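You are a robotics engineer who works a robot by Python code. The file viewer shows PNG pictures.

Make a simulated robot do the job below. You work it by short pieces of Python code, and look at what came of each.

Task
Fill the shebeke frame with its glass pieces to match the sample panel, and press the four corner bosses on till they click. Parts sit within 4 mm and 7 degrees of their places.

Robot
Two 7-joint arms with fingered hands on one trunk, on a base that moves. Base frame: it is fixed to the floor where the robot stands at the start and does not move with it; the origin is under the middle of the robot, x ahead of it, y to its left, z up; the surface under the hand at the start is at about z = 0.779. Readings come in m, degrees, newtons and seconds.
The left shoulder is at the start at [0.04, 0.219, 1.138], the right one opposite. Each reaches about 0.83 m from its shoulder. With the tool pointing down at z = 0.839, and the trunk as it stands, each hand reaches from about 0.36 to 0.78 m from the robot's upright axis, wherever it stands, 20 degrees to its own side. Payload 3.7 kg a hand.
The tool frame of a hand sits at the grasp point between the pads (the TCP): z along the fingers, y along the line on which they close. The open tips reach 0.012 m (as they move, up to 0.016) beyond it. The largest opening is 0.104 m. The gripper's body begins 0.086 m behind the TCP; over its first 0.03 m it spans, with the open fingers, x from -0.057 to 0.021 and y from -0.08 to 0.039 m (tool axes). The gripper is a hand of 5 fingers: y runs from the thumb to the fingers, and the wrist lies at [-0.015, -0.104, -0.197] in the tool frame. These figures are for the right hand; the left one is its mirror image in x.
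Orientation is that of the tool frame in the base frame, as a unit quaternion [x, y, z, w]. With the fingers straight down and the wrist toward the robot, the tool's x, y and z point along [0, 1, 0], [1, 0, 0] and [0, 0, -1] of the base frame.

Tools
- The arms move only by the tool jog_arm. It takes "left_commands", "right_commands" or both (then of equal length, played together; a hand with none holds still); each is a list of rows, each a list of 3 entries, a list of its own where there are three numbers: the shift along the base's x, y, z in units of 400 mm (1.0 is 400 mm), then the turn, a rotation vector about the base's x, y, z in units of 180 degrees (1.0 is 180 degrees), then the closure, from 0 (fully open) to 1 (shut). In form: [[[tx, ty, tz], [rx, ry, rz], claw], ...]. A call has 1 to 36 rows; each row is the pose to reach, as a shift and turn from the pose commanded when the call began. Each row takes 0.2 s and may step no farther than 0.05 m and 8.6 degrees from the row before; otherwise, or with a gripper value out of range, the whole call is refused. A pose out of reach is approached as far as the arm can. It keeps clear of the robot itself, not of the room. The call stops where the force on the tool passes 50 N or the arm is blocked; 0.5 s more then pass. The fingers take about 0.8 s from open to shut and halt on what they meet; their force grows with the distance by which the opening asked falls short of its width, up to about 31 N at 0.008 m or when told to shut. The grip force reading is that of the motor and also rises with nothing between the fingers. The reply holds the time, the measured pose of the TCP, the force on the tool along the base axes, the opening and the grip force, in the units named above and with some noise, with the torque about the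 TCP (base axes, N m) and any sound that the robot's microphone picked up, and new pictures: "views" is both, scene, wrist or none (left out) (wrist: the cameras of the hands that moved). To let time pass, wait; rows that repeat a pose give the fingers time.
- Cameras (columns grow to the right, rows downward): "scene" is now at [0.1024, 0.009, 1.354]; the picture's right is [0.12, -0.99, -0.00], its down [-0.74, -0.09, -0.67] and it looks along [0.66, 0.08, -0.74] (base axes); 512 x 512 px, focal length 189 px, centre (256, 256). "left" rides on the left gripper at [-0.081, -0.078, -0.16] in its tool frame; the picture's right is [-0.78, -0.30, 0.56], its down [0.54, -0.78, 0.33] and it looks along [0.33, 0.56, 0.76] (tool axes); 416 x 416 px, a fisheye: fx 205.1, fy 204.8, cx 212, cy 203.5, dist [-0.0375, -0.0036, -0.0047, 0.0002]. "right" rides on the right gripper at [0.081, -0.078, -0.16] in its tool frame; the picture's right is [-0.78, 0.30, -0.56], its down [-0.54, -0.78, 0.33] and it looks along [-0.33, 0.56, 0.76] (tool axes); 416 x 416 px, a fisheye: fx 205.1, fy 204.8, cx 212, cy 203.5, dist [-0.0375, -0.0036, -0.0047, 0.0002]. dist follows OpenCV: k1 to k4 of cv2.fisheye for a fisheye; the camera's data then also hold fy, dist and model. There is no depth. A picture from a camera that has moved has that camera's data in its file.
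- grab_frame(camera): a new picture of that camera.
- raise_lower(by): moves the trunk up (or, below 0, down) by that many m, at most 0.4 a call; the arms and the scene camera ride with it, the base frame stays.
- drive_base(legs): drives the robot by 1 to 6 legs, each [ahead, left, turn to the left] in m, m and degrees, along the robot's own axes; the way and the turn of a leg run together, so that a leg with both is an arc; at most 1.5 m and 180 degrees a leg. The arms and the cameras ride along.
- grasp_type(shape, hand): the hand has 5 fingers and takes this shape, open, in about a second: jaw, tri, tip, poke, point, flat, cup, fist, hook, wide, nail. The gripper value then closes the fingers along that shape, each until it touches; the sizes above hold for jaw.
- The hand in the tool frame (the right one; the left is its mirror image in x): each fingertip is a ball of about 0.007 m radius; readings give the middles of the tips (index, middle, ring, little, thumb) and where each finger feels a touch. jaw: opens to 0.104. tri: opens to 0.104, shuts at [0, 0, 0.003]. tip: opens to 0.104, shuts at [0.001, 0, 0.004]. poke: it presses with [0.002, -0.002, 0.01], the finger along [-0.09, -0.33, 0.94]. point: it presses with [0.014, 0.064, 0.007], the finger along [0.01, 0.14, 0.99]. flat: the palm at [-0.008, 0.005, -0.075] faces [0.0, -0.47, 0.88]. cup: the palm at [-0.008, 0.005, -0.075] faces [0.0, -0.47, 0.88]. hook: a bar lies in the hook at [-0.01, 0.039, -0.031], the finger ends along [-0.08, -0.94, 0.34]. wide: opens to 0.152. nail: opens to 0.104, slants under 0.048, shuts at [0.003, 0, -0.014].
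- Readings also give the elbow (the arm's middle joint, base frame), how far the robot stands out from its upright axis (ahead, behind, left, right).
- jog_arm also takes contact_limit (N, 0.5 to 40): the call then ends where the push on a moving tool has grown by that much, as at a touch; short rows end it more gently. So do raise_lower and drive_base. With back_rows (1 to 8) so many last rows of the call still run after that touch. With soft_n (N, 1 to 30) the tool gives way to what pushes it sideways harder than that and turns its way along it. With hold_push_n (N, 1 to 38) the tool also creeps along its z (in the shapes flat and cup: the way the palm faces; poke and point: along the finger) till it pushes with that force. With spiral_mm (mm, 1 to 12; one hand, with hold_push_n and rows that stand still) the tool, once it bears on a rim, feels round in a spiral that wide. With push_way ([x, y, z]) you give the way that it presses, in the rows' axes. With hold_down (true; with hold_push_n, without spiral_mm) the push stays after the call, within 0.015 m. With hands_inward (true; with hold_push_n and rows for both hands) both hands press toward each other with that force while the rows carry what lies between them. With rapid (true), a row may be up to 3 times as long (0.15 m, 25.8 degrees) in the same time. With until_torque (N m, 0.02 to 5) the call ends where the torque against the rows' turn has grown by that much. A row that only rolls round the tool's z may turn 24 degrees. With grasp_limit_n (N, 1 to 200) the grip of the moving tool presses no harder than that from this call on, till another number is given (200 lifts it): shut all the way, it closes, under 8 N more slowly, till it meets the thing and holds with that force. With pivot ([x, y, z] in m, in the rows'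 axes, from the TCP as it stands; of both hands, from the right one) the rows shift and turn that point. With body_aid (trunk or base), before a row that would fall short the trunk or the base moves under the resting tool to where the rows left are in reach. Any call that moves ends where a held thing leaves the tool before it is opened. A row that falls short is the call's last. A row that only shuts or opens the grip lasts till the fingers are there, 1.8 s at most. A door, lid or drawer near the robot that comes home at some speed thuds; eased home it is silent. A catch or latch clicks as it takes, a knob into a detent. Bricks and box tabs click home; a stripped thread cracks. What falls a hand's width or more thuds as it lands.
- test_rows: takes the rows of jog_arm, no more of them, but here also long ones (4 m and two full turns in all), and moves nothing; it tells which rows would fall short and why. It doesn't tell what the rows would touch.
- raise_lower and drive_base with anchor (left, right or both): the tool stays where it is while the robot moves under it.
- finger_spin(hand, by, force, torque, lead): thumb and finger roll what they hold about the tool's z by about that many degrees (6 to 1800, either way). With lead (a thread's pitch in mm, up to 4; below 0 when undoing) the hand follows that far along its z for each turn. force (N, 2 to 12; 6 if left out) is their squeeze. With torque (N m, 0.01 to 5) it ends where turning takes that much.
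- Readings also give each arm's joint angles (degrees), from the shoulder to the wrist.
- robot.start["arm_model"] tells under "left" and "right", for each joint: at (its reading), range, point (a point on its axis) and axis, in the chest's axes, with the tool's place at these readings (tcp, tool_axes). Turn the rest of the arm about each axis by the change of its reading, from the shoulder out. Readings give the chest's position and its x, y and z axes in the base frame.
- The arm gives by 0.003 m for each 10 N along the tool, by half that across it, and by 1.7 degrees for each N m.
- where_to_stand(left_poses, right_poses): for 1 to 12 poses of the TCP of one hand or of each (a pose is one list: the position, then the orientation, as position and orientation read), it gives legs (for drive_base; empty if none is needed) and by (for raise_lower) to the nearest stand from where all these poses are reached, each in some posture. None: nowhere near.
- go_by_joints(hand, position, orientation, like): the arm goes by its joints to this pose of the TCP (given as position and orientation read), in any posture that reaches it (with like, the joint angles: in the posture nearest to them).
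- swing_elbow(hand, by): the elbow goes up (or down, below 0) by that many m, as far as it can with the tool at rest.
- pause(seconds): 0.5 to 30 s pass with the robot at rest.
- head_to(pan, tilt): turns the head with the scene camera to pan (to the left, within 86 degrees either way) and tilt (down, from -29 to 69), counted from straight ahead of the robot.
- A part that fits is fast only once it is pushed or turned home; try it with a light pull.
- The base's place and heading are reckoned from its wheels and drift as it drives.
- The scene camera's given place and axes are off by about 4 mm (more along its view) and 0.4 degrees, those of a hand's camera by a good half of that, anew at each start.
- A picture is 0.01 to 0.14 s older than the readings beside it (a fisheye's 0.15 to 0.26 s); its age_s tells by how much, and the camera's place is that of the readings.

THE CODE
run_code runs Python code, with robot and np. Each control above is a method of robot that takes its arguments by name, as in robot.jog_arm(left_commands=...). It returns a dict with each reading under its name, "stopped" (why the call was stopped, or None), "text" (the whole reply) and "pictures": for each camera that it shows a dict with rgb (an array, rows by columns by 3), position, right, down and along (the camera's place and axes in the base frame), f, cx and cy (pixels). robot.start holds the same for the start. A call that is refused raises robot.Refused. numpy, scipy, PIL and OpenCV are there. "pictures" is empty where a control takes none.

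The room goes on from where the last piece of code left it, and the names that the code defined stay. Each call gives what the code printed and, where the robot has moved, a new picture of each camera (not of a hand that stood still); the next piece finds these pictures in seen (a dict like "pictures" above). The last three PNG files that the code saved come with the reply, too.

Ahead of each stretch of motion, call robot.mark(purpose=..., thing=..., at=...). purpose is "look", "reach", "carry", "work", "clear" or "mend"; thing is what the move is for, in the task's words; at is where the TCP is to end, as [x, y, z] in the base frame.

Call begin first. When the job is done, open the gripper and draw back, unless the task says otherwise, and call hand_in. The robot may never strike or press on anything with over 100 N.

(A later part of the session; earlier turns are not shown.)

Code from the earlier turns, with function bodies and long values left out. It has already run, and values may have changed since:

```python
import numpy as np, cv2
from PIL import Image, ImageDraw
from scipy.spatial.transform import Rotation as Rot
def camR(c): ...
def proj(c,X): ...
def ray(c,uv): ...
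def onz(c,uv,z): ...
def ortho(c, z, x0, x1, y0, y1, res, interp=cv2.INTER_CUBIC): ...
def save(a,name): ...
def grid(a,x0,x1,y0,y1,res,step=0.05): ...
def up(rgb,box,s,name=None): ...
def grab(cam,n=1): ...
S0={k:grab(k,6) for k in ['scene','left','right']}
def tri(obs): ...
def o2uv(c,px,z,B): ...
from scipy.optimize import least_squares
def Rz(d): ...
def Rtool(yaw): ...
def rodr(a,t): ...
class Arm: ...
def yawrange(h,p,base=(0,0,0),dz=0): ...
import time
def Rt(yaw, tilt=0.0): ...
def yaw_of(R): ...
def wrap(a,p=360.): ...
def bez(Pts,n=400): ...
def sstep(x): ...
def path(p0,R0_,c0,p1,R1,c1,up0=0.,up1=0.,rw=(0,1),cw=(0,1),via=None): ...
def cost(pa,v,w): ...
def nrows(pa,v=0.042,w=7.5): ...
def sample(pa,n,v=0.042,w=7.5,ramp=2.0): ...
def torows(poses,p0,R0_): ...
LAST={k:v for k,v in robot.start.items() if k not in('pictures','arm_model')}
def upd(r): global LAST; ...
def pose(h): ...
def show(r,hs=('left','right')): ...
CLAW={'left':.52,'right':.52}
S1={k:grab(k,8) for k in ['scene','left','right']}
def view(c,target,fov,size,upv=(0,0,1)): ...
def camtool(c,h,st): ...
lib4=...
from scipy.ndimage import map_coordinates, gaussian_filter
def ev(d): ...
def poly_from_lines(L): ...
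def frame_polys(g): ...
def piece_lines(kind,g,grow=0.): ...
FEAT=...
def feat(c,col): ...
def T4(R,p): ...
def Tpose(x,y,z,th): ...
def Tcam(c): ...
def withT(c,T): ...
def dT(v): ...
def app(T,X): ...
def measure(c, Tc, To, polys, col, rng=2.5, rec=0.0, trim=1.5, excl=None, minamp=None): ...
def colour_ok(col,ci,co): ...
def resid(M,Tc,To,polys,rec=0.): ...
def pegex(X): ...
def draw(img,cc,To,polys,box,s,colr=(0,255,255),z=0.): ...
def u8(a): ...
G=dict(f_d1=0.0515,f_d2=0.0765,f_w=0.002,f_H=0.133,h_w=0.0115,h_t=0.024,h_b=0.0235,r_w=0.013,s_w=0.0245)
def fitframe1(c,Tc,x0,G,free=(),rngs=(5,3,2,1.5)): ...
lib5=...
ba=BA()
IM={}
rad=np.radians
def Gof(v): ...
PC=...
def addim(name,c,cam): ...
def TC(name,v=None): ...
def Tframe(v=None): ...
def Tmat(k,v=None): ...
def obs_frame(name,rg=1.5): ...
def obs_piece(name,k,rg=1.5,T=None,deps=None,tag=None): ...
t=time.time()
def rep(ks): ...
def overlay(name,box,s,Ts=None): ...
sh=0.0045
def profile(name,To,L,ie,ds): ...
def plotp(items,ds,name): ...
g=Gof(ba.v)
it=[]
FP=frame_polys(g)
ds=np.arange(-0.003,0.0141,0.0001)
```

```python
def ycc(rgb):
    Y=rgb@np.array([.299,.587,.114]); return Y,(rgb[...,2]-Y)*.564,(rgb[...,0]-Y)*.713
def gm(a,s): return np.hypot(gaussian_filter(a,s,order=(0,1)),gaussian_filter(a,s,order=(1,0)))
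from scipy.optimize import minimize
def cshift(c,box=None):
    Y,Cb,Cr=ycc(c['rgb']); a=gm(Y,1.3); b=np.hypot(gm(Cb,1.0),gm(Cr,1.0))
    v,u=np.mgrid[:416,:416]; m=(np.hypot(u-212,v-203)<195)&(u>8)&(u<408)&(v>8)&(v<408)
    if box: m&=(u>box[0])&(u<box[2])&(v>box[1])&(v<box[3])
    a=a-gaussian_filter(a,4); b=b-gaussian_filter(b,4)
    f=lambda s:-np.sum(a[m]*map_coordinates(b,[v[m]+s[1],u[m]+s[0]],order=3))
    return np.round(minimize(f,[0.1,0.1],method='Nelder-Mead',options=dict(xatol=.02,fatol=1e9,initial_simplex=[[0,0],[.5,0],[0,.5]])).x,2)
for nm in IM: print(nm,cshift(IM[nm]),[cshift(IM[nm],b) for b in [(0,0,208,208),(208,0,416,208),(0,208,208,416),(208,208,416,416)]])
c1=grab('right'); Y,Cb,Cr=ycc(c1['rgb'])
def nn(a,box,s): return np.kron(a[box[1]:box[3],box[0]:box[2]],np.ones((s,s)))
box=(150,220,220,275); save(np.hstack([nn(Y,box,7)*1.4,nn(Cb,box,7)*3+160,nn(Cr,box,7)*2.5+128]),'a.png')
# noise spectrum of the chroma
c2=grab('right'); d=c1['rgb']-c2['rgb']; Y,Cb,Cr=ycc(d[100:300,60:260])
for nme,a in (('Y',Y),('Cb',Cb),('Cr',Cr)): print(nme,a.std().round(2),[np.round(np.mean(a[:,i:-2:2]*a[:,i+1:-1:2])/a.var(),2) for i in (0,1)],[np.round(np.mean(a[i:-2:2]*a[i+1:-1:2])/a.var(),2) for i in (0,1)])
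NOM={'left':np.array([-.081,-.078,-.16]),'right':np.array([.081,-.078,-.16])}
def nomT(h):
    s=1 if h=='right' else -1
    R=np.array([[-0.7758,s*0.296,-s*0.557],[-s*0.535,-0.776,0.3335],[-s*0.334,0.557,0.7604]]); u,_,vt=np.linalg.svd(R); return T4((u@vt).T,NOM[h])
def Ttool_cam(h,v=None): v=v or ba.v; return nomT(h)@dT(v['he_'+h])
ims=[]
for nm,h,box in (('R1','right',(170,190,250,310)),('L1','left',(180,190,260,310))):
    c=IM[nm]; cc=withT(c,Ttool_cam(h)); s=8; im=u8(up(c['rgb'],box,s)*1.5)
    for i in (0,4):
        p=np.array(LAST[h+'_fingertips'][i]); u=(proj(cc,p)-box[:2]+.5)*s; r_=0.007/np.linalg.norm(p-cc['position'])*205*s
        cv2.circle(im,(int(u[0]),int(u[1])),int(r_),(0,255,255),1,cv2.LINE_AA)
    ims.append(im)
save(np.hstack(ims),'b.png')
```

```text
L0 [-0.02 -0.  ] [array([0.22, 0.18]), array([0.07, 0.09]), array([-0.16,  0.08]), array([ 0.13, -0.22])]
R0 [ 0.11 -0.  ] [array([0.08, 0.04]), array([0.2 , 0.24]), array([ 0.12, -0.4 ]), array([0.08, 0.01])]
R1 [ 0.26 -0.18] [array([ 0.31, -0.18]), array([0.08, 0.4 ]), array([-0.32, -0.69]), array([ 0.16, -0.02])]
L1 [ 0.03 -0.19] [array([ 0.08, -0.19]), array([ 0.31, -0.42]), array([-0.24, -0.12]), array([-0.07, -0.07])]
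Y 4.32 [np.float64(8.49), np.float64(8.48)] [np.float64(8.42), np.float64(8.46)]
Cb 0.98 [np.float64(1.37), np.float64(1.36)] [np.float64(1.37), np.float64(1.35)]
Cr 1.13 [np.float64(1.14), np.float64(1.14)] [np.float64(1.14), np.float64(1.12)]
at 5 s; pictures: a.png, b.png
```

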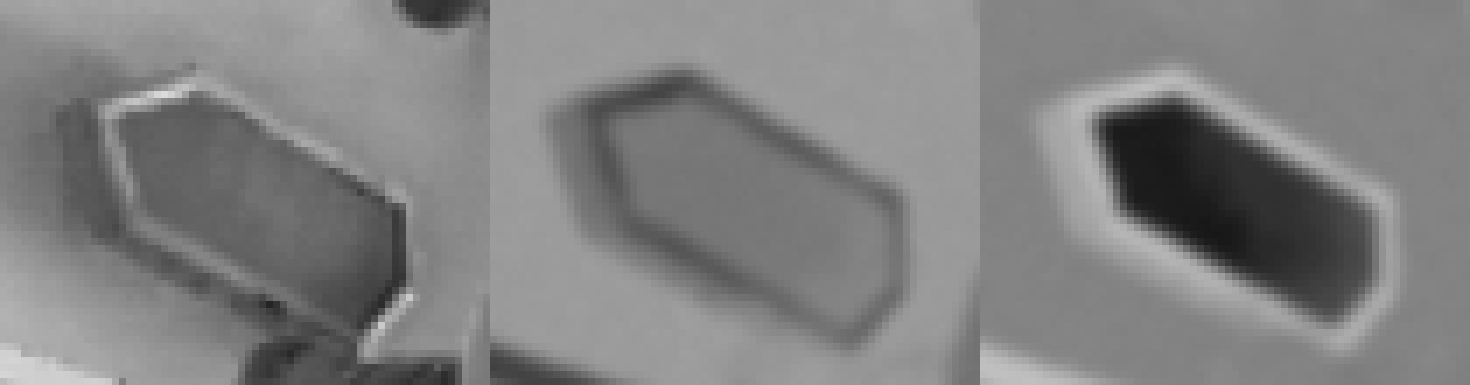

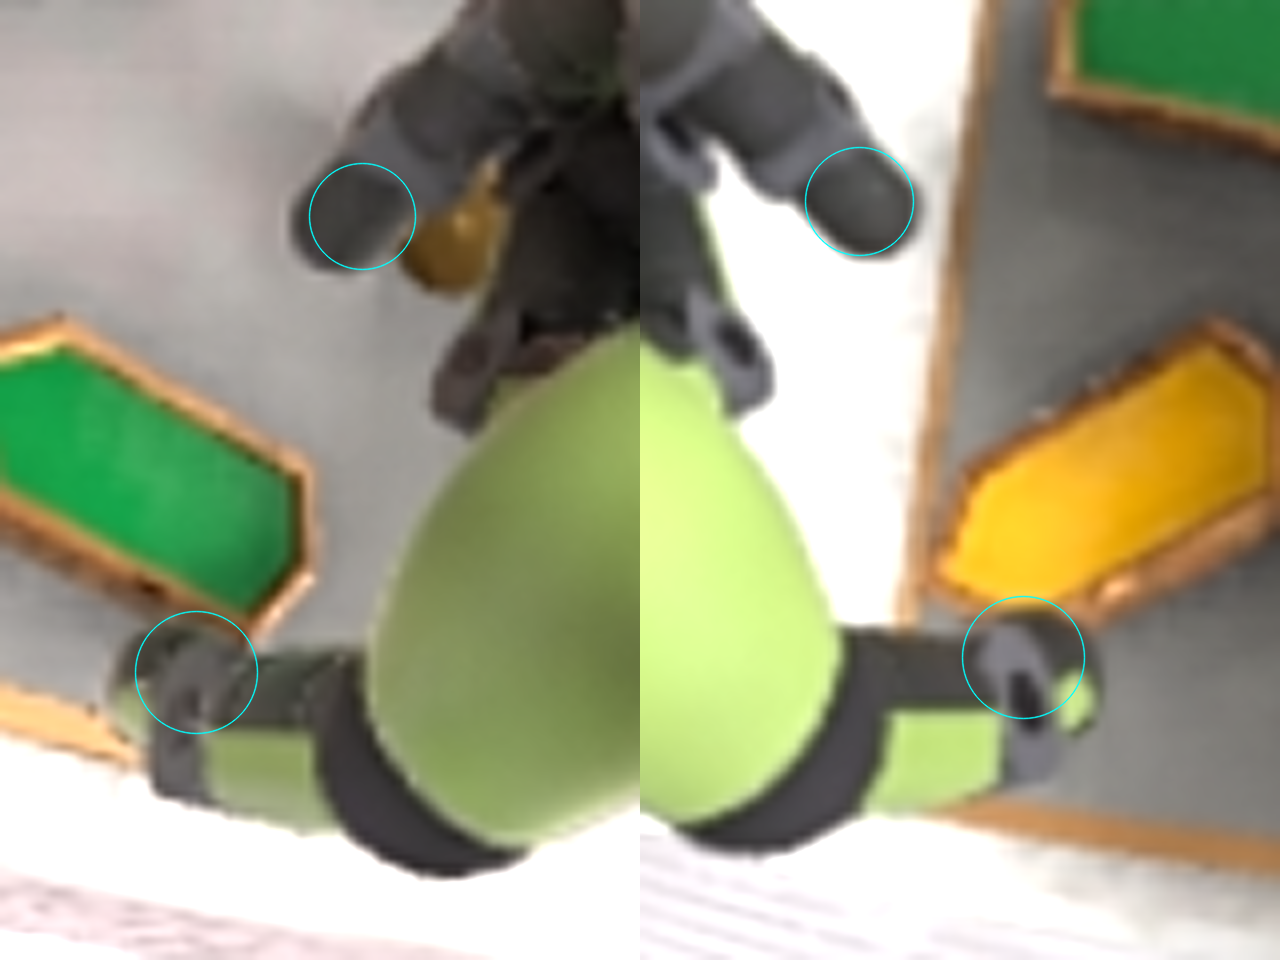

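```python
STAND=[0]; ba.var('st_0',[0,0,0],1e-6)
def Tst(i,v): s=v['st_%d'%i]; return Tpose(0.6+s[0],s[1],0,s[2])@Tpose(-0.6,0,0,0)
def TC(name,v=None):
    v=v or ba.v; c=IM[name]; return Tst(c.get('st',0),v)@c['T0']@dT(v['he_'+c['cam']])@dT(v['c_'+name])
def TT(name,v=None): return TC(name,v)@np.linalg.inv(Ttool_cam(IM[name]['cam'],v))
def addread(name,st):
    c=IM[name];h=c['cam']; Tr=T4(Rot.from_quat(st[h+'_orientation']).as_matrix(),st[h+'_position']); c['Tr']=Tr
    def f(v):
        D=np.linalg.inv(Tst(c.get('st',0),v)@Tr)@TT(name,v); return np.r_[D[:3,3]/0.001,Rot.from_matrix(D[:3,:3]).as_rotvec()/rad(.2)]
    ba.blocks[(name,'read')]=dict(f=f,sig=1.,rob=0,deps=['c_'+name,'he_'+h])
addread('L0',robot.start);addread('R0',robot.start);addread('L1',LAST);addread('R1',LAST)
for wf in [(0,0,1.),(-.42,0,1.),(-.2,0,1.)]:
    FEAT['white']=wf
    for nm in IM: IM[nm].pop('F_white',None); obs_frame(nm,1.5)
    ba.solve(it=2,cov=True); print(wf,[round(float(np.median(np.abs(ba.blocks[(nm,'frame')]['f'](ba.v)))),3) for nm in IM],ba.v['frame'].round(4),ba.v['gf'].round(4),ba.v['recf'].round(4),ba.v['ztop'].round(4))
for nm in IM: print(nm,ba.blocks[(nm,'read')]['f'](ba.v).round(1))
Rc,ac=0.039,0.0447
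RH=Rc*np.cos(rad(22.5))+(ba.v['ghex'][2]+0.0037-Rc*np.sin(rad(22.5))**2)/np.cos(rad(22.5)); RR=Rc+ac*np.cos(rad(22.5)); print('hex radius',RH,'rho radius',RR)
ZF=lambda v=None:(v or ba.v)['frame'][2]+0.007
def slot(ang,r): # ang relative to the ring direction
    f=ba.v['frame']; return np.r_[f[:2]+r*ev(f[3]+ang),ZF()],wrap(f[3]+ang)
def chk(h,seq,start=None):
    p0,R0_=pose(h); rows=torows([(np.array(p,float),R,.6) for p,R in seq],p0,R0_)
    r=robot.test_rows(**{h+'_commands':rows}); return r['text'].split('\n')[0]
for h,k,ang,s in (('right','Gn',112.5,1),('left','Yl',157.5,1)):
    p=ba.v['p_'+k]; sp,sa=slot(ang,RH); print(k,p,sp,sa)
    print(chk(h,[((p[0],p[1],.806),Rt(p[2]-90*s)),((p[0],p[1],.85),Rt(p[2]-90*s)),(sp+[0,0,.04],Rt(sa-90*s)),(sp,Rt(sa-90*s))]))
B=(0.39,0.51,-0.23,-0.11,0.0002); a=grid(ortho(withT(IM['R1'],TC('R1')),0.7935,*B),*B,0.02)
B=(0.515,0.635,0.31,0.43,0.0002); b=grid(ortho(withT(IM['L1'],TC('L1')),0.7935,*B),*B,0.02); save(np.hstack([a,b]),'a.png')
```

```text
(0, 0, 1.0) [0.147, 0.126, 0.12, 0.106] [  0.6246   0.0533   0.8094 -10.674 ] [0.0503 0.072  0.0031 0.1331] [0.0012] [0.8074]
(-0.42, 0, 1.0) [0.14, 0.112, 0.102, 0.099] [  0.6247   0.0533   0.8095 -10.6847] [0.0502 0.0719 0.003  0.1331] [0.0012] [0.8074]
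(-0.2, 0, 1.0) [0.143, 0.12, 0.113, 0.106] [  0.6246   0.0533   0.8095 -10.6782] [0.0503 0.0719 0.003  0.1331] [0.0012] [0.8073]
L0 [ 1.1  1.3  0.9  0.4 -0.2 -1.3]
R0 [-0.1 -0.1  0.1 -0.1 -0.7 -0.3]
R1 [-1.  -0.1 -0.5  0.3  0.6  0.1]
L1 [-0.2 -0.1  1.7 -0.6  0.1  1.4]
hex radius 0.06059361198684533 rho radius 0.08029741510325451
Gn [ 0.45386694 -0.17159661 69.92741402] [0.6122265  0.1125679  0.81646681] 101.82183805659537
every row is in reach
Yl [  0.57415646   0.37073508 110.48462617] [0.57392505 0.08641903 0.81646681] 146.82183805659537
every row is in reach
at 5 s; pictures: scene, a.png
```

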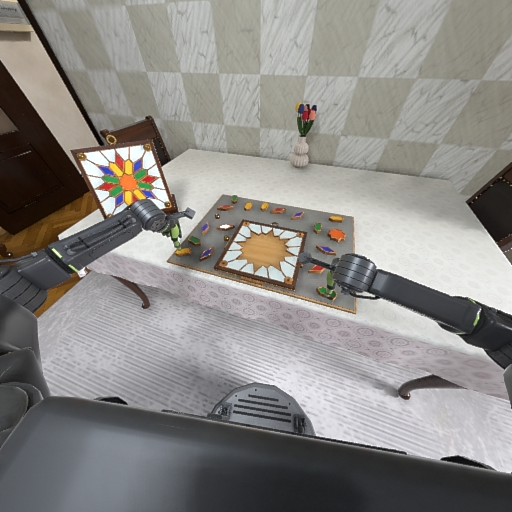

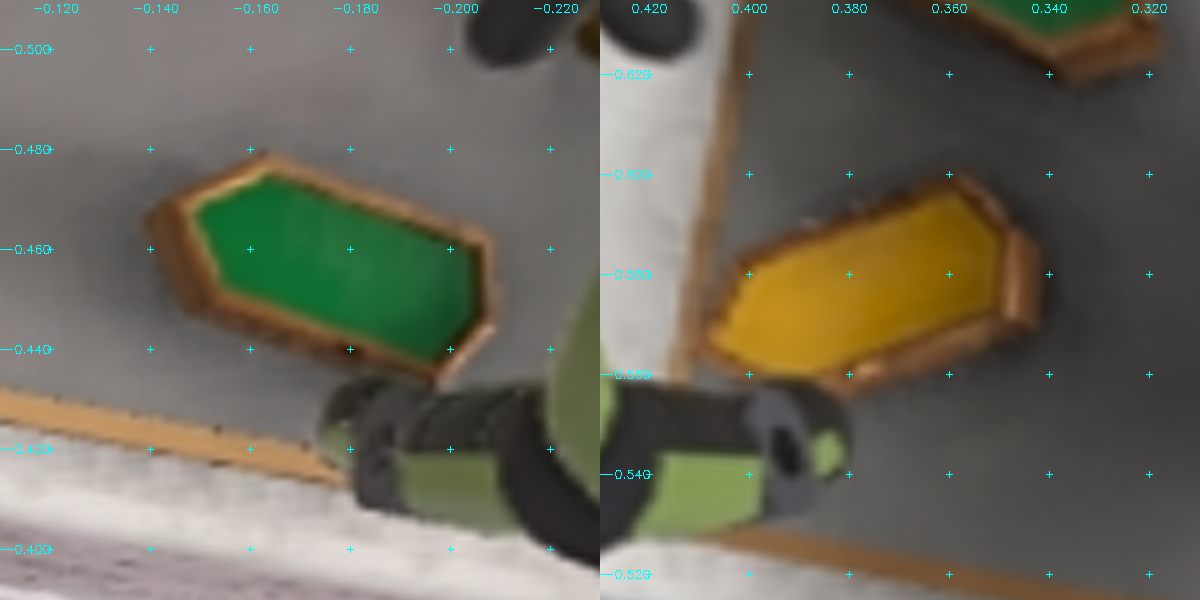

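```python
FEAT['white']=(-.42,0,1.)
for nm in IM: IM[nm].pop('F_white',None); obs_frame(nm,1.5)
ba.solve(it=2,cov=True)
CUR={'left':TT('L1'),'right':TT('R1')}   # best estimate of the commanded tool pose (world)
ONMAT=set(PC); PLACED={}; HELD={'left':None,'right':None}; NIM={'left':1,'right':1}; LASTIM={'left':'L1','right':'R1'}
def jog(h,poses,**kw):
    T=CUR[h]; S=Rz(ba.v['st_%d'%STAND[0]][2]).T   # world -> odometry axes
    rows=[[[float(x) for x in S@(p-T[:3,3])/0.4],[float(x) for x in S@Rot.from_matrix(R@T[:3,:3].T).as_rotvec()/np.pi],float(np.clip(c,0,1))] for p,R,c in poses]
    r=upd(robot.jog_arm(**{h+'_commands':rows},**kw)); CLAW[h]=poses[-1][2]
    if r['stopped'] is None: CUR[h]=T4(poses[-1][1],poses[-1][0])
    else: CUR[h]=Tst(STAND[0],ba.v)@T4(pose(h)[1],pose(h)[0])
    show(r,(h,)); return r
def mk(h,p,R,c=None,v=0.042,w=7.5,**kw):
    pa=path(CUR[h][:3,3],CUR[h][:3,:3],CLAW[h],p,R,CLAW[h] if c is None else c,**kw); return sample(pa,nrows(pa,v,w),v,w)
def line(h,p,R=None,c=None,n=3):
    T=CUR[h]; R=T[:3,:3] if R is None else R; c=CLAW[h] if c is None else c; rv=Rot.from_matrix(R@T[:3,:3].T).as_rotvec()
    return [(T[:3,3]+(np.array(p)-T[:3,3])*t,Rot.from_rotvec(rv*t).as_matrix()@T[:3,:3],CLAW[h]+(c-CLAW[h])*t) for t in np.arange(1,n+1)/n]
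def Tpl(k,v=None):
    v=v or ba.v; p=v[PLACED[k]]; return Tpose(p[0],p[1],v['frame'][2]+v['dzp'][0],p[2])
ba.var('dzp',[0.007],0.002)
def look(h,n=6,setcur=True,skip=(),extra=None):
    NIM[h]+=1; nm=h[0].upper()+str(NIM[h]); c=grab(h,n); c['st']=STAND[0]; addim(nm,c,h); addread(nm,LAST); LASTIM[h]=nm
    cc=withT(c,TC(nm))
    def near(T,dm):
        d=T[:3,3]-cc['position']; return np.linalg.norm(d)<dm and d@cc['along']/np.linalg.norm(d)>0.5
    for rg in (3.5,2,1.5):
        obs_frame(nm,rg)
        for k in ONMAT:
            if k not in skip and near(Tmat(k),0.45): obs_piece(nm,k,rg)
        ba.solve(['c_'+nm,'b_'+nm]+(['st_%d'%STAND[0]] if STAND[0] else []),it=3,keys=lambda k:k[0]==nm or IM[k[0]].get('st',0)==STAND[0] and k[1]=='read')
    for k in PLACED:
        if k in skip or not near(Tpl(k),0.4): continue
        pv=PLACED[k]
        for rg in (3,1.5):
            obs_piece(nm,k,rg,T=lambda v,pv=pv:Tpose(v[pv][0],v[pv][1],v['frame'][2]+v['dzp'][0],v[pv][2]),deps=[pv,'frame','dzp'],tag=pv)
            if (nm,pv) in ba.blocks: ba.solve([pv],it=2)
    if extra: extra(nm)
    ba.solve(it=2,cov=True)
    for key,b in ba.blocks.items():
        if key[0]==nm: b['deps']=b['deps']+[d for d in ['st_%d'%STAND[0]] if STAND[0] and d not in b['deps']]
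    T=TT(nm); D=T[:3,3]-CUR[h][:3,3]
    print(nm,'tool',T[:3,3].round(4),'yaw %.2f'%yaw_of(T[:3,:3]),'z',T[:3,2].round(3),'vs expected mm',(D*1e3).round(1),'deg',np.degrees(Rot.from_matrix(T[:3,:3]@CUR[h][:3,:3].T).as_rotvec()).round(2))
    print('   ',{k[1]:(len(b['M']),round(float(np.median(np.abs(b['f'](ba.v)))),2)) for k,b in ba.blocks.items() if k[0]==nm and 'M' in b},'read',ba.blocks[(nm,'read')]['f'](ba.v).round(1))
    if setcur: CUR[h]=T
    return nm
h='right'; p=ba.v['p_Gn']; R=Rt(p[2]-90)
robot.mark(purpose='reach',thing='green glass piece',at=[float(p[0]),float(p[1]),0.806])
r=jog(h,mk(h,(p[0],p[1],0.811),R,0.60,v=0.02))
print(r['right_fingertips'])
nm=look(h)
save(overlay(nm,(0,10,290,300),4),'a.png')
```

```text
t 6.2 stopped None {}
  right [0.452, -0.1699, 0.811] yaw -19.8 z [ 0.001 -0.002 -1.   ] F [-0.3, 0.2, 0.4] open 0.0429 grip 0.0 q [52.8, 43.0, -74.6, 119.1, -155.7, 93.4, -90.6]
[[0.0003, 0.0288, 0.0045], [-0.0092, -0.0044, -0.0475], [-0.025, -0.0071, -0.0543], [-0.0358, -0.0075, -0.0613], [0.0003, -0.0274, 0.0034]]
R2 tool [ 0.4534 -0.1709  0.8121] yaw -19.98 z [-0.  0. -1.] vs expected mm [-0.5  0.7  1.1] deg [0.03 0.02 0.1 ]
    {'frame': (788, 0.1), 'Gr': (26, 0.2), 'Br': (56, 0.18), 'star': (50, 0.11), 'Gn': (104, 0.06), 'Rr': (85, 0.05)} read [-0.4  1.7 -1.1  0.6  0.4  0.9]
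at 6 s; pictures: scene, right, a.png
```

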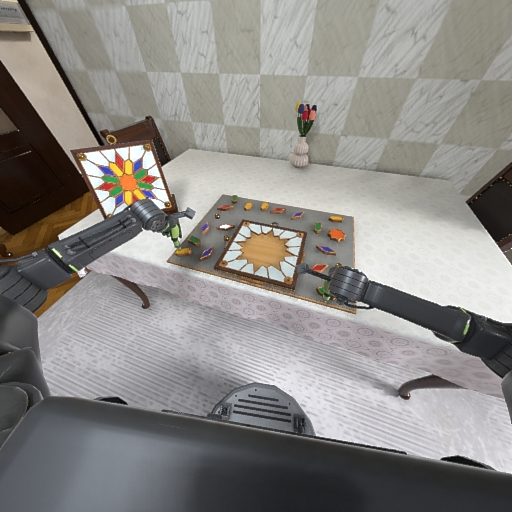

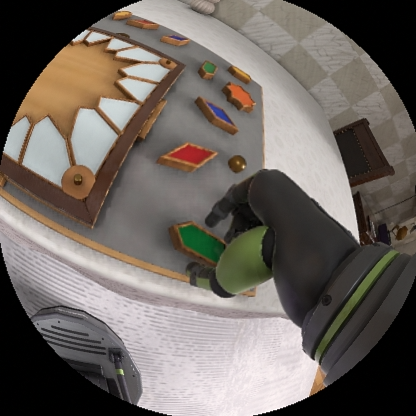

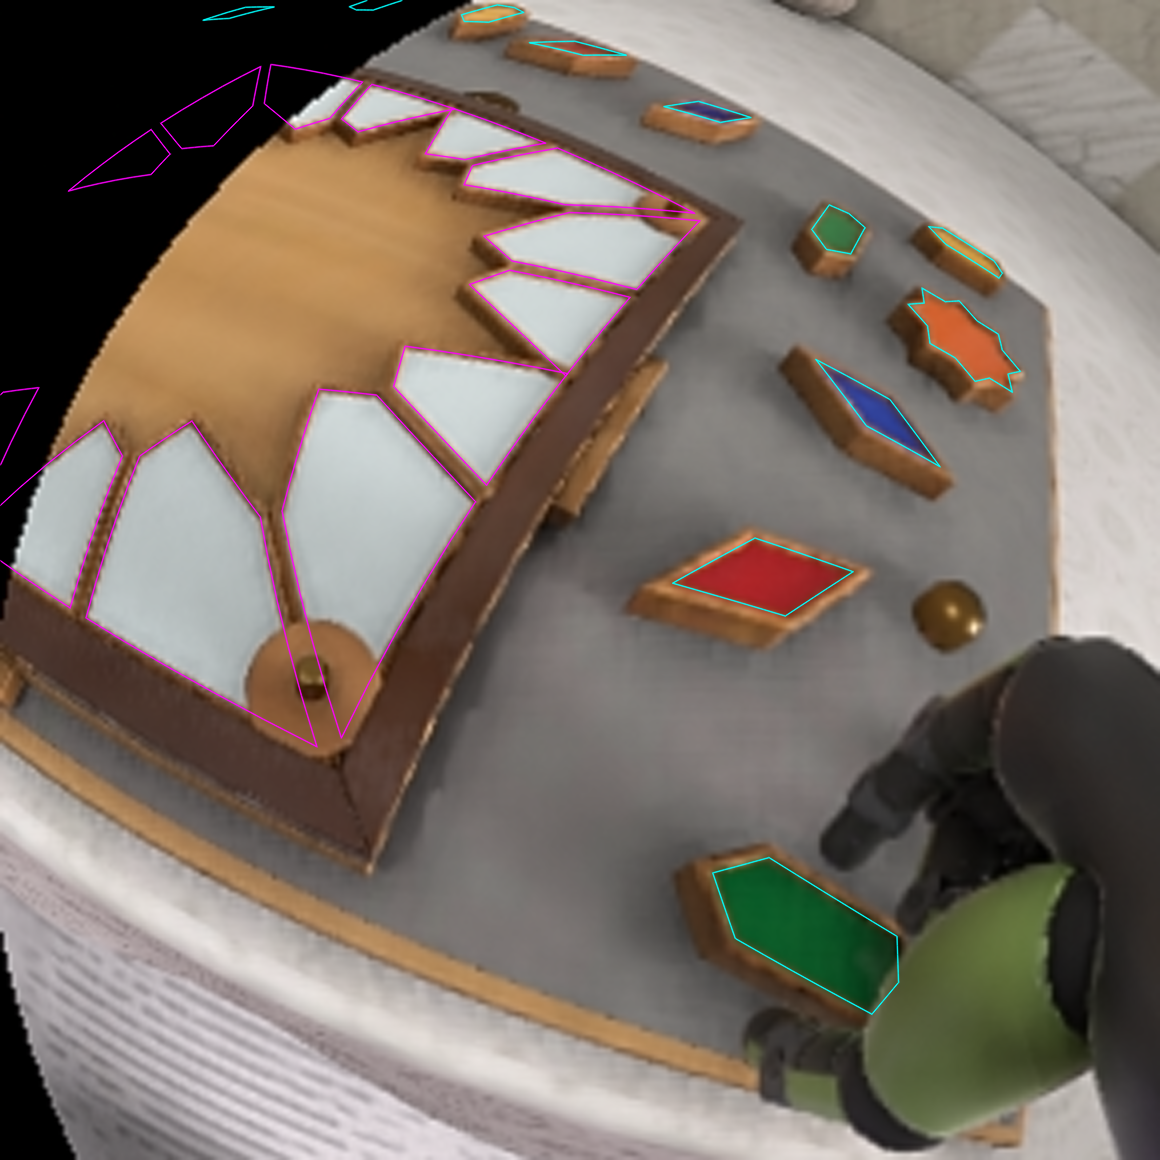

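```python
p=ba.v['p_Gn']; R=Rt(p[2]-90)
r=jog(h,line(h,(p[0],p[1],0.799),R,n=11),contact_limit=2)
print(r['text'][:400]); print(r['right_fingertips'])
nm=look(h)
print(ba.v['ztop'],ba.v['frame'],ba.v['he_right'].round(4))
```

```text
t 8.5 stopped stopped in row 9 (right hand): the force on the tool changed by as much as was asked; the commanded pose now lies on the row's line, as far along as the tool got {}
  right [0.4542, -0.1703, 0.802] yaw -20.0 z [ 0.002 -0.003 -1.   ] F [-0.3, 0.4, -0.2] open 0.0433 grip 0.0 q [52.2, 42.9, -75.2, 118.3, -156.7, 92.4, -90.3]
time: 8.5
left_position: [0.5764, 0.3707, 0.8589]
left_orientation: [0.573, 0.82, -0.003, 0.003]
left_ft_force: [0.5, -0.2, -0.2]
left_ft_torque: [-0.01, 0.0, -0.03]
left_opening: 0.0483
left_gripper_force: 0.0
left_shape: tip
left_fingertips: [[-0.0003, 0.0312, 0.0039], [0.0092, -0.0033, -0.0473], [0.025, -0.0063, -0.0548], [0.0359, -0.0078, -0.0607], [-0.0001, -0.0331, 0.0036]]
left_joint angles
[[0.0003, 0.0288, 0.0045], [-0.0092, -0.0044, -0.0475], [-0.025, -0.0071, -0.0543], [-0.0358, -0.0075, -0.0613], [0.0, -0.0294, 0.0031]]
R3 tool [ 0.4528 -0.1703  0.8022] yaw -19.98 z [ 0.002 -0.    -1.   ] vs expected mm [-1.4  0.   0.2] deg [0.17 0.03 0.07]
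    {'frame': (783, 0.09), 'Gr': (24, 0.16), 'Br': (54, 0.16), 'star': (48, 0.15), 'Gn': (93, 0.05), 'Rr': (87, 0.07)} read [-0.5 -1.3 -0.2  0.4  0.8 -0.3]
[0.80603971] [  0.62508248   0.05354405   0.80850885 -10.69989089] [ 0.0024 -0.001   0.0001 -0.002   0.0005 -0.0005]
at 8 s; pictures: scene, right
```

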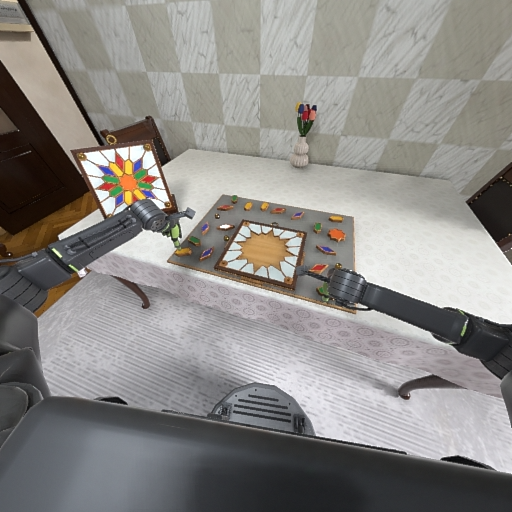

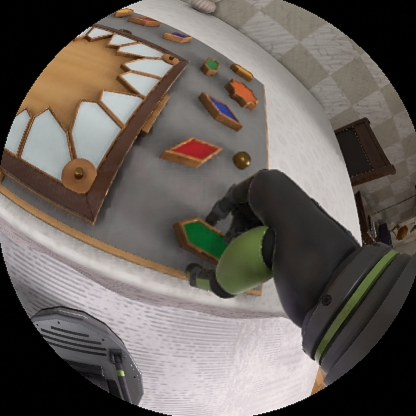

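```python
p=ba.v['p_Gn']; R=Rt(p[2]-90); q=np.array([p[0],p[1],CUR[h][2,3]+0.0028])
r=jog(h,[(q,R,0.66),(q,R,1.0)],grasp_limit_n=8)
print(r['right_fingertips'],{k:v for k,v in r.items() if 'touch' in k or 'feel' in k})
def grasped(h,k):
    # picture of the piece pinched while it still lies on the mat
    ONMAT.discard(k); HELD[h]=k; n=sum(1 for x in ba.v if x.startswith('q_'+k+'#')); qv='q_%s#%d'%(k,n); ba.var(qv,ba.v['p_'+k],[.003,.003,10])
    Tq=lambda v:Tpose(v[qv][0],v[qv][1],v['ztop'][0],v[qv][2])
    def ex(nm):
        for rg in (4,2.5,1.5):
            obs_piece(nm,k,rg,T=Tq,deps=[qv,'ztop'],tag=qv)
            if (nm,qv) in ba.blocks: ba.solve([qv],it=3)
    nm=look(h,extra=ex); GR[k]=dict(nm=nm,qv=qv,Tq=Tq)
    Th=np.linalg.inv(TT(nm))@Tq(ba.v); HOLD[h]=Th
    print('  moved by pinch',((ba.v[qv]-ba.v['p_'+k])*[1e3,1e3,1]).round(2),'in tool mm',(Th[:3,3]*1e3).round(1),'sd',(ba.sd[qv]*[1e3,1e3,1]).round(2) if qv in ba.sd else None)
    return nm
GR={};HOLD={}
nm=grasped(h,'Gn')
save(overlay(nm,(140,180,270,310),8,{'Gn':GR['Gn']['Tq'](ba.v)}),'a.png')
```

```text
t 9.8 stopped None {}
  right [0.4549, -0.1716, 0.8045] yaw -20.4 z [ 0.002 -0.003 -1.   ] F [0.0, 0.4, 1.0] open 0.0286 grip 8.1 q [52.4, 43.0, -74.9, 118.3, -156.3, 92.8, -90.2]
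[[0.0013, 0.0194, 0.0036], [-0.0091, -0.0043, -0.0526], [-0.0254, -0.0069, -0.0603], [-0.0366, -0.0083, -0.0656], [-0.0009, -0.0207, 0.0019]] {'right_touch': [[0.0003, 0.0147, 0.0041], None, None, None, [0.0008, -0.0145, 0.0018]]}
R4 tool [ 0.4538 -0.1721  0.804 ] yaw -20.46 z [ 0.001 -0.001 -1.   ] vs expected mm [-0.1 -0.2 -1. ] deg [-0.07 -0.08 -0.24]
    {'frame': (778, 0.09), 'Gr': (26, 0.15), 'Br': (55, 0.12), 'star': (46, 0.1), 'Rr': (86, 0.05), 'q_Gn#0': (102, 0.06)} read [-0.8 -0.9  0.5  0.5  0.5  0.5]
  moved by pinch [-1.68  0.79  0.93] in tool mm [ 0.4 -1.6 -2. ] sd [1.08 1.07 0.35]
at 10 s; pictures: scene, right, a.png
```

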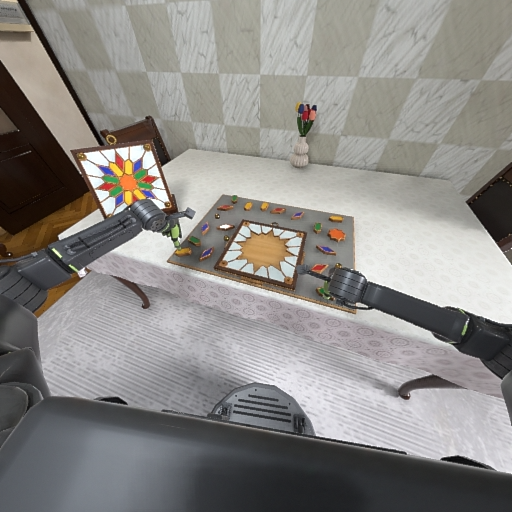

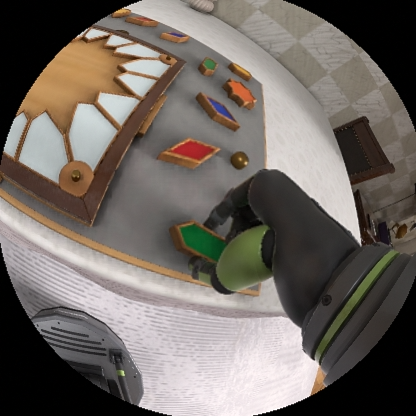

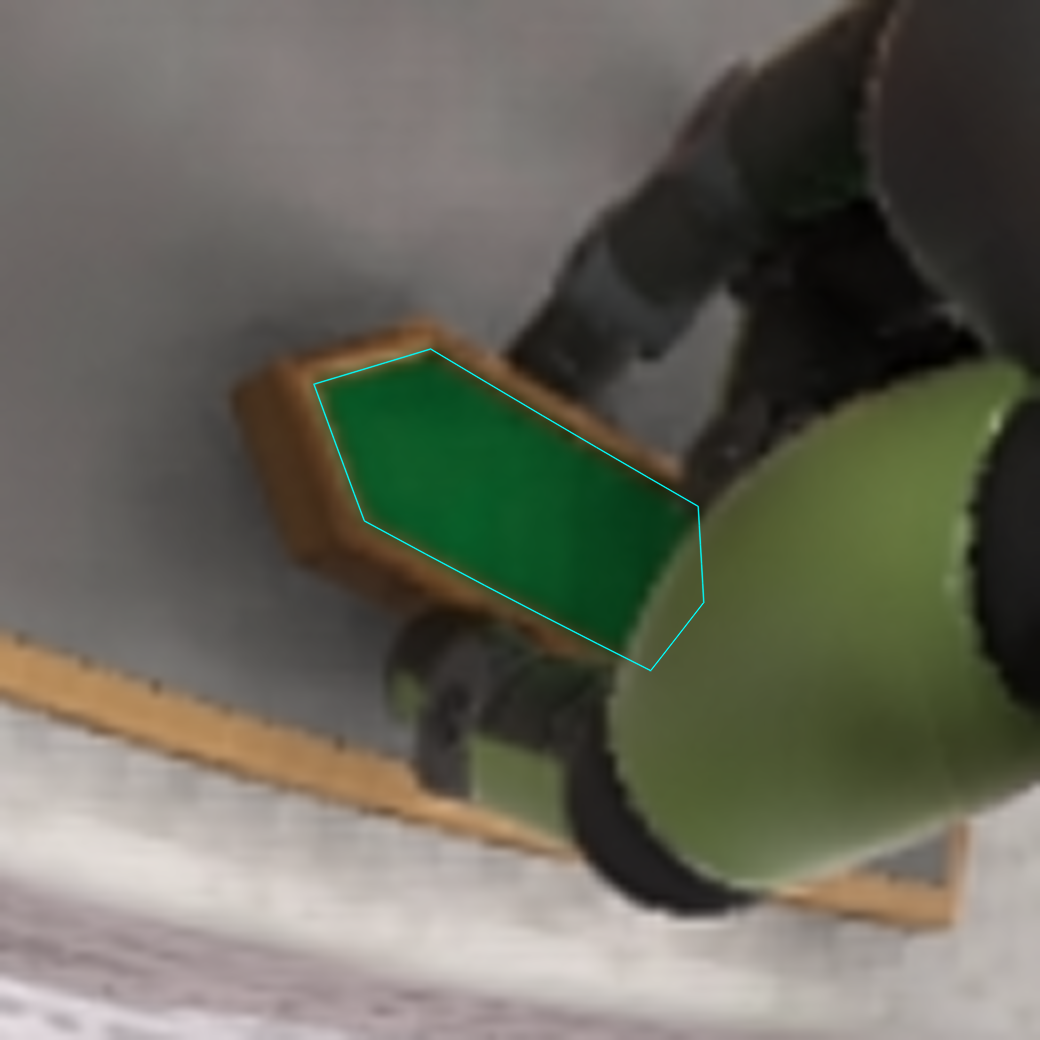

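```python
def held_look(h,tight=True,n=6):
    k=HELD[h]; g=GR[k]; hv='h_%s#%d'%(k,NIM[h]+1); ba.var(hv,np.zeros(6),[.001,.001,.0004,rad(1.5),rad(1.5),rad(2)])
    box={}
    def ex(nm):
        T=lambda v:TC(nm,v)@np.linalg.inv(TC(g['nm'],v))@g['Tq'](v)@dT(v[hv]); box['T']=T
        for rg in (3,2,1.5):
            obs_piece(nm,k,rg,T=T,deps=[hv,g['qv'],'ztop','c_'+g['nm']],tag=hv)
            if (nm,hv) in ba.blocks: ba.solve([hv],it=3)
    nm=look(h,n,extra=ex); T=box['T'](ba.v); HOLD[h]=np.linalg.inv(TT(nm))@T
    print('  slip mm',(ba.v[hv][:3]*1e3).round(2),'deg',np.degrees(ba.v[hv][3:]).round(2),'sd',np.degrees(ba.sd[hv][3:]).round(2) if hv in ba.sd else None,'piece z axis',T[:3,2].round(3))
    return nm,T
def relslot(T,ang,r):
    sp,sa=slot(ang,r); d=T[:3,3]-sp; th=np.degrees(np.arctan2(T[1,0],T[0,0]))
    return np.round([1e3*d[:2]@ev(sa),1e3*d[:2]@ev(sa+90),1e3*d[2],wrap(th-sa)],2)
def toolfor(h,ang,r,dr=0.,dz=0.,flip=0.,dl=0.,level=False):
    sp,sa=slot(ang,r); P=sp+np.r_[dr*ev(sa)+dl*ev(sa+90),dz]; Tp=CUR[h]@HOLD[h]; th=np.degrees(np.arctan2(Tp[1,0],Tp[0,0]))
    R=Rz(sa+flip)@HOLD[h][:3,:3].T if level else Rz(wrap(sa+flip-th))@CUR[h][:3,:3]
    return P-R@HOLD[h][:3,3],R
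p,R=toolfor(h,112.5,RH,dr=-0.004,dz=0.004); print(p,yaw_of(R))
robot.mark(purpose='carry',thing='green glass piece',at=[float(x) for x in p])
ps=mk(h,p,R,up0=0.06,up1=0.055,rw=(0.1,0.85)); print(len(ps),[np.round(q[0],3).tolist() for q in ps])
r=jog(h,ps)
nm,T=held_look(h); print('rel slot (out,left,up,deg)',relslot(T,112.5,RH))
save(overlay(nm,(40,100,300,360),4,{'Gn':T}),'a.png')
```

```text
[0.6153472  0.10877733 0.81755881] 10.640569184049445
11 [[0.454, -0.172, 0.814], [0.463, -0.156, 0.837], [0.483, -0.122, 0.849], [0.503, -0.087, 0.855], [0.523, -0.051, 0.858], [0.544, -0.016, 0.86], [0.564, 0.02, 0.859], [0.585, 0.055, 0.856], [0.605, 0.09, 0.848], [0.615, 0.108, 0.828], [0.615, 0.109, 0.818]]
t 12.4 stopped None {}
  right [0.6159, 0.1108, 0.8179] yaw 10.7 z [-0.001 -0.007 -1.   ] F [-0.6, 0.4, 0.3] open 0.0275 grip 7.7 q [73.4, -7.9, -86.9, 48.3, -136.4, 59.5, -123.8]
R5 tool [0.616  0.1111 0.8188] yaw 10.65 z [-0.002 -0.008 -1.   ] vs expected mm [0.6 2.3 1.2] deg [-0.46  0.24  0.01]
    {'frame': (1391, 0.11), 'Yf2': (24, 0.13), 'Yf1': (28, 0.1), 'Rfl': (35, 0.3), 'Gl': (67, 0.12), 'Bn': (111, 0.06), 'Bl': (59, 0.12), 'Rr': (40, 0.31), 'Rl': (71, 0.13), 'Rf': (32, 0.06), 'h_Gn#5': (100, 0.07)} read [ 0.2  0.1 -0.9  0.5 -0.2  0.3]
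  slip mm [-0.04 -0.06 -0.08] deg [ 2.01 -0.19 -0.61] sd [0.77 1.22 0.78] piece z axis [0.039 0.012 0.999]
rel slot (out,left,up,deg) [-1.13 -1.15  5.94 -0.6 ]
at 12 s; pictures: scene, right, a.png
```

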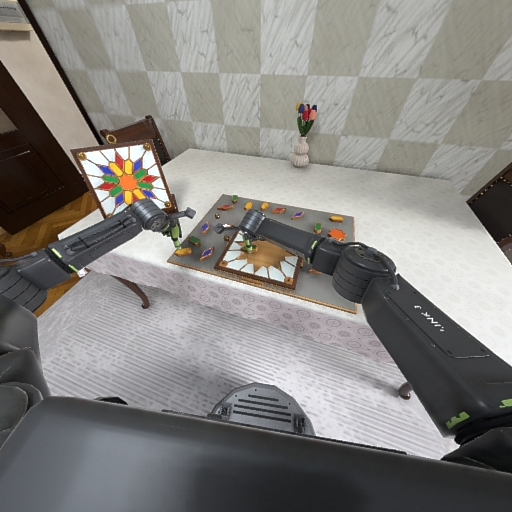

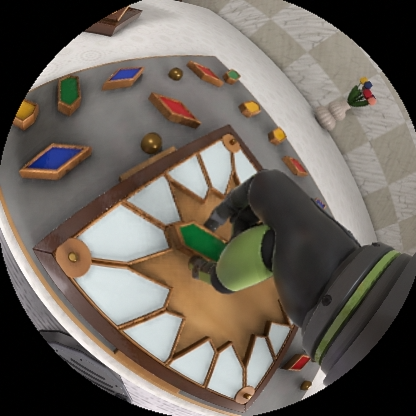

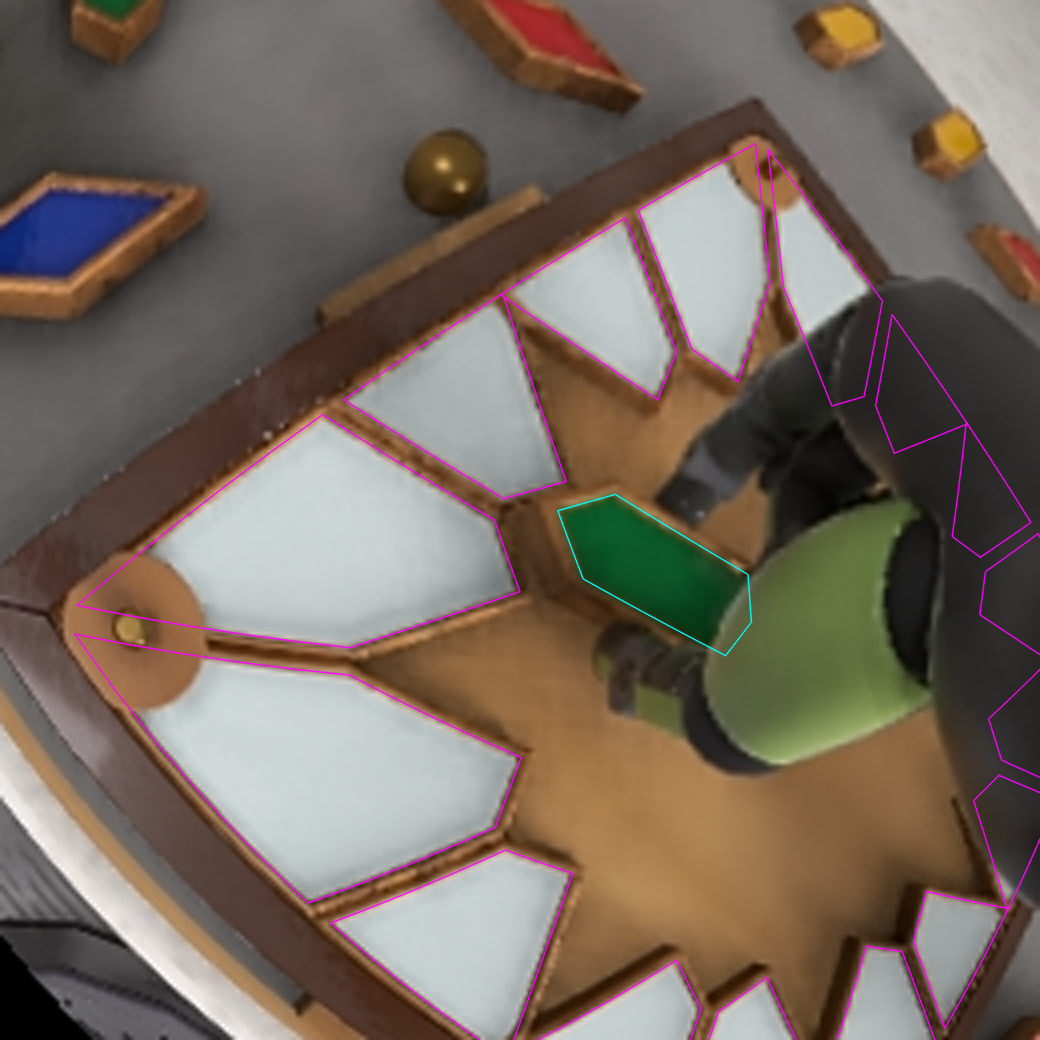

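```python
def setdown(h,p,R,fast,over=0.002,step=0.001,lim=2.0):
    # p: tool position at the expected touch; first rows take out the sideways error
    z0=CUR[h][2,3]; zs=[]; z=z0
    while z-p[2]>fast+1e-4: z=max(z-0.004,p[2]+fast); zs.append(z)
    while z>p[2]-over+1e-4: z-=step; zs.append(z)
    ps=[(np.r_[p[:2],zz],R,CLAW[h]) for zz in zs]
    return jog(h,ps,contact_limit=lim)
p,R=toolfor(h,112.5,RH,dr=0.0,dz=0.0)
robot.mark(purpose='carry',thing='green glass piece',at=[float(x) for x in p])
ps=[(np.r_[p[:2],CUR[h][2,3]-0.0005],R,1.0)]+[(p+[0,0,dz],R,1.0) for dz in (0.003,0.002,0.001,0,-0.001,-0.002,-0.003)]
r=jog(h,ps,contact_limit=2)
nm,T=held_look(h); print('rel slot (out,left,up,deg)',relslot(T,112.5,RH))
save(overlay(nm,(120,170,270,310),7,{'Gn':T}),'a.png')
```

```text
t 14.1 stopped stopped in row 6 (right hand): the force on the tool changed by as much as was asked; the commanded pose now lies on the row's line, as far along as the tool got {}
  right [0.6159, 0.111, 0.8152] yaw 11.1 z [-0.002  0.001 -1.   ] F [-0.8, 0.7, 0.7] open 0.0276 grip 8.6 q [73.0, -7.3, -86.9, 48.9, -136.3, 58.7, -124.0]
R6 tool [0.6155 0.1107 0.8143] yaw 11.17 z [-0.001  0.002 -1.   ] vs expected mm [-0.4 -0.3 -0.9] deg [ 0.02 -0.03  0.05]
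    {'frame': (1412, 0.12), 'Yf2': (24, 0.08), 'Yf1': (27, 0.16), 'Rfl': (34, 0.25), 'Gl': (66, 0.13), 'Bn': (114, 0.05), 'Bl': (57, 0.15), 'Rr': (41, 0.14), 'Rl': (74, 0.12), 'Rf': (32, 0.11), 'h_Gn#6': (100, 0.07)} read [-0.2 -0.4  0.9 -0.2  0.1 -0.3]
  slip mm [-0.03  0.04 -0.07] deg [ 1.46 -0.27 -0.59] sd [0.76 1.22 0.77] piece z axis [ 0.029 -0.002  1.   ]
rel slot (out,left,up,deg) [-1.35 -0.33  1.62 -0.07]
at 14 s; pictures: scene, a.png
```

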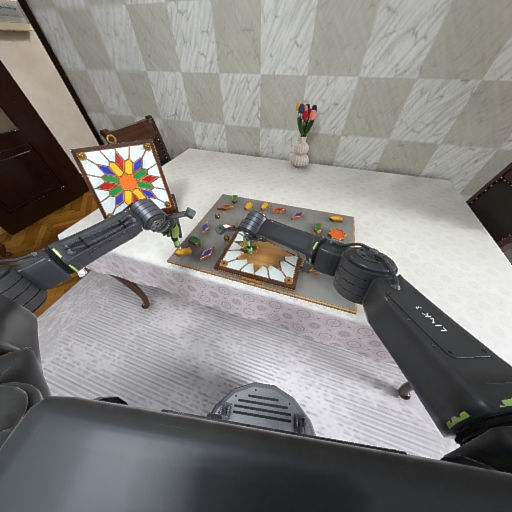

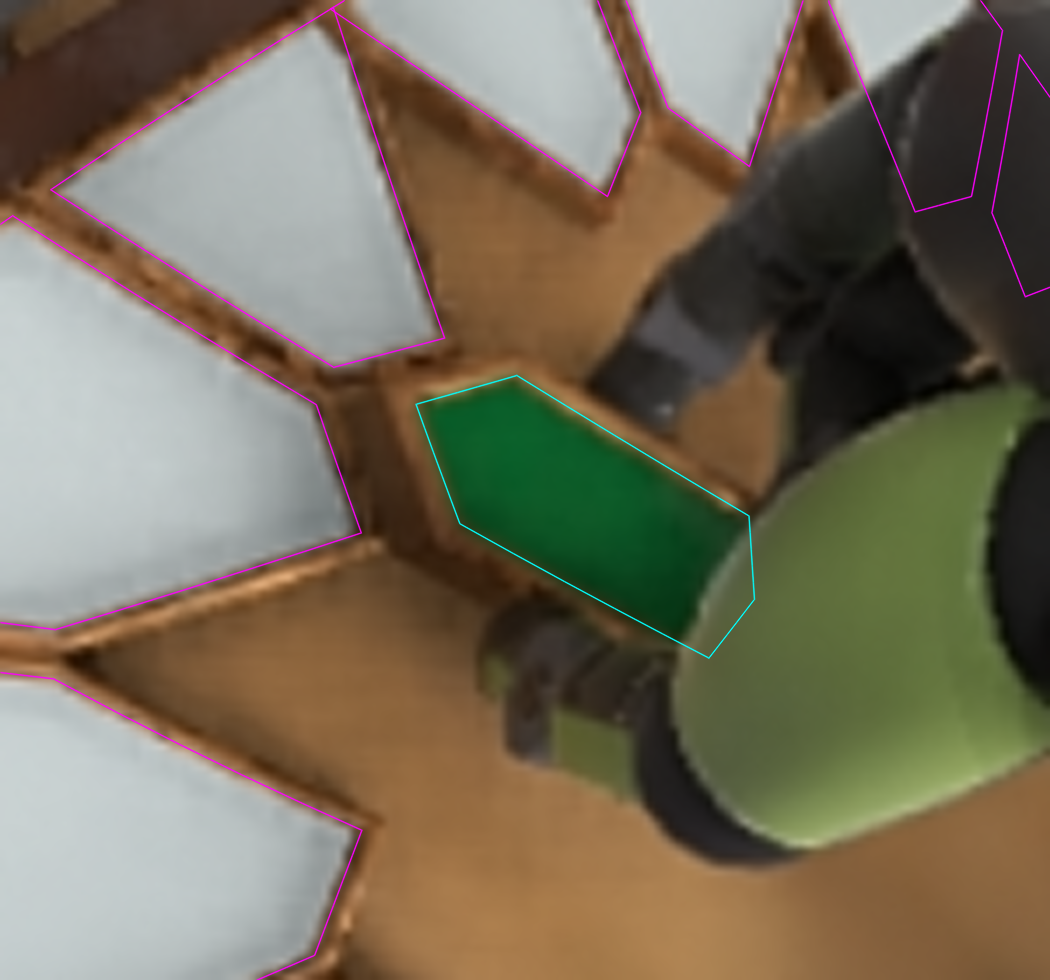

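```python
p,R=toolfor(h,112.5,RH,dr=0.002,dz=0.0); p[2]=CUR[h][2,3]+0.0003
robot.mark(purpose='carry',thing='green glass piece',at=[float(x) for x in p])
r=jog(h,line(h,p,R,n=4),contact_limit=2)
nm,T=held_look(h); print('rel slot (out,left,up,deg)',relslot(T,112.5,RH))
save(overlay(nm,(120,170,270,310),7,{'Gn':T}),'a.png')
```

```text
t 15.3 stopped None {}
  right [0.6139, 0.114, 0.8145] yaw 11.1 z [-0.002  0.001 -1.   ] F [0.4, 0.6, 1.0] open 0.0276 grip 7.3 q [73.1, -7.8, -87.0, 48.5, -136.3, 58.8, -123.9]
R7 tool [0.6144 0.1133 0.8143] yaw 11.16 z [-0.     0.001 -1.   ] vs expected mm [-0.1 -0.7 -0.4] deg [-0.02 -0.04 -0.08]
    {'frame': (1386, 0.11), 'Yf2': (24, 0.07), 'Yf1': (27, 0.1), 'Rfl': (35, 0.28), 'Gl': (67, 0.08), 'Bn': (117, 0.06), 'Bl': (57, 0.14), 'Rr': (41, 0.2), 'Rl': (72, 0.14), 'Rf': (31, 0.07), 'h_Gn#7': (100, 0.06)} read [-0.8  0.4  0.2 -0.3 -0.1 -0.2]
  slip mm [-0.19 -0.09 -0.05] deg [ 1.25 -0.14 -0.88] sd [0.76 1.22 0.77] piece z axis [ 0.024 -0.     1.   ]
rel slot (out,left,up,deg) [ 1.2   0.07  1.62 -0.41]
at 15 s; pictures: scene, a.png
```

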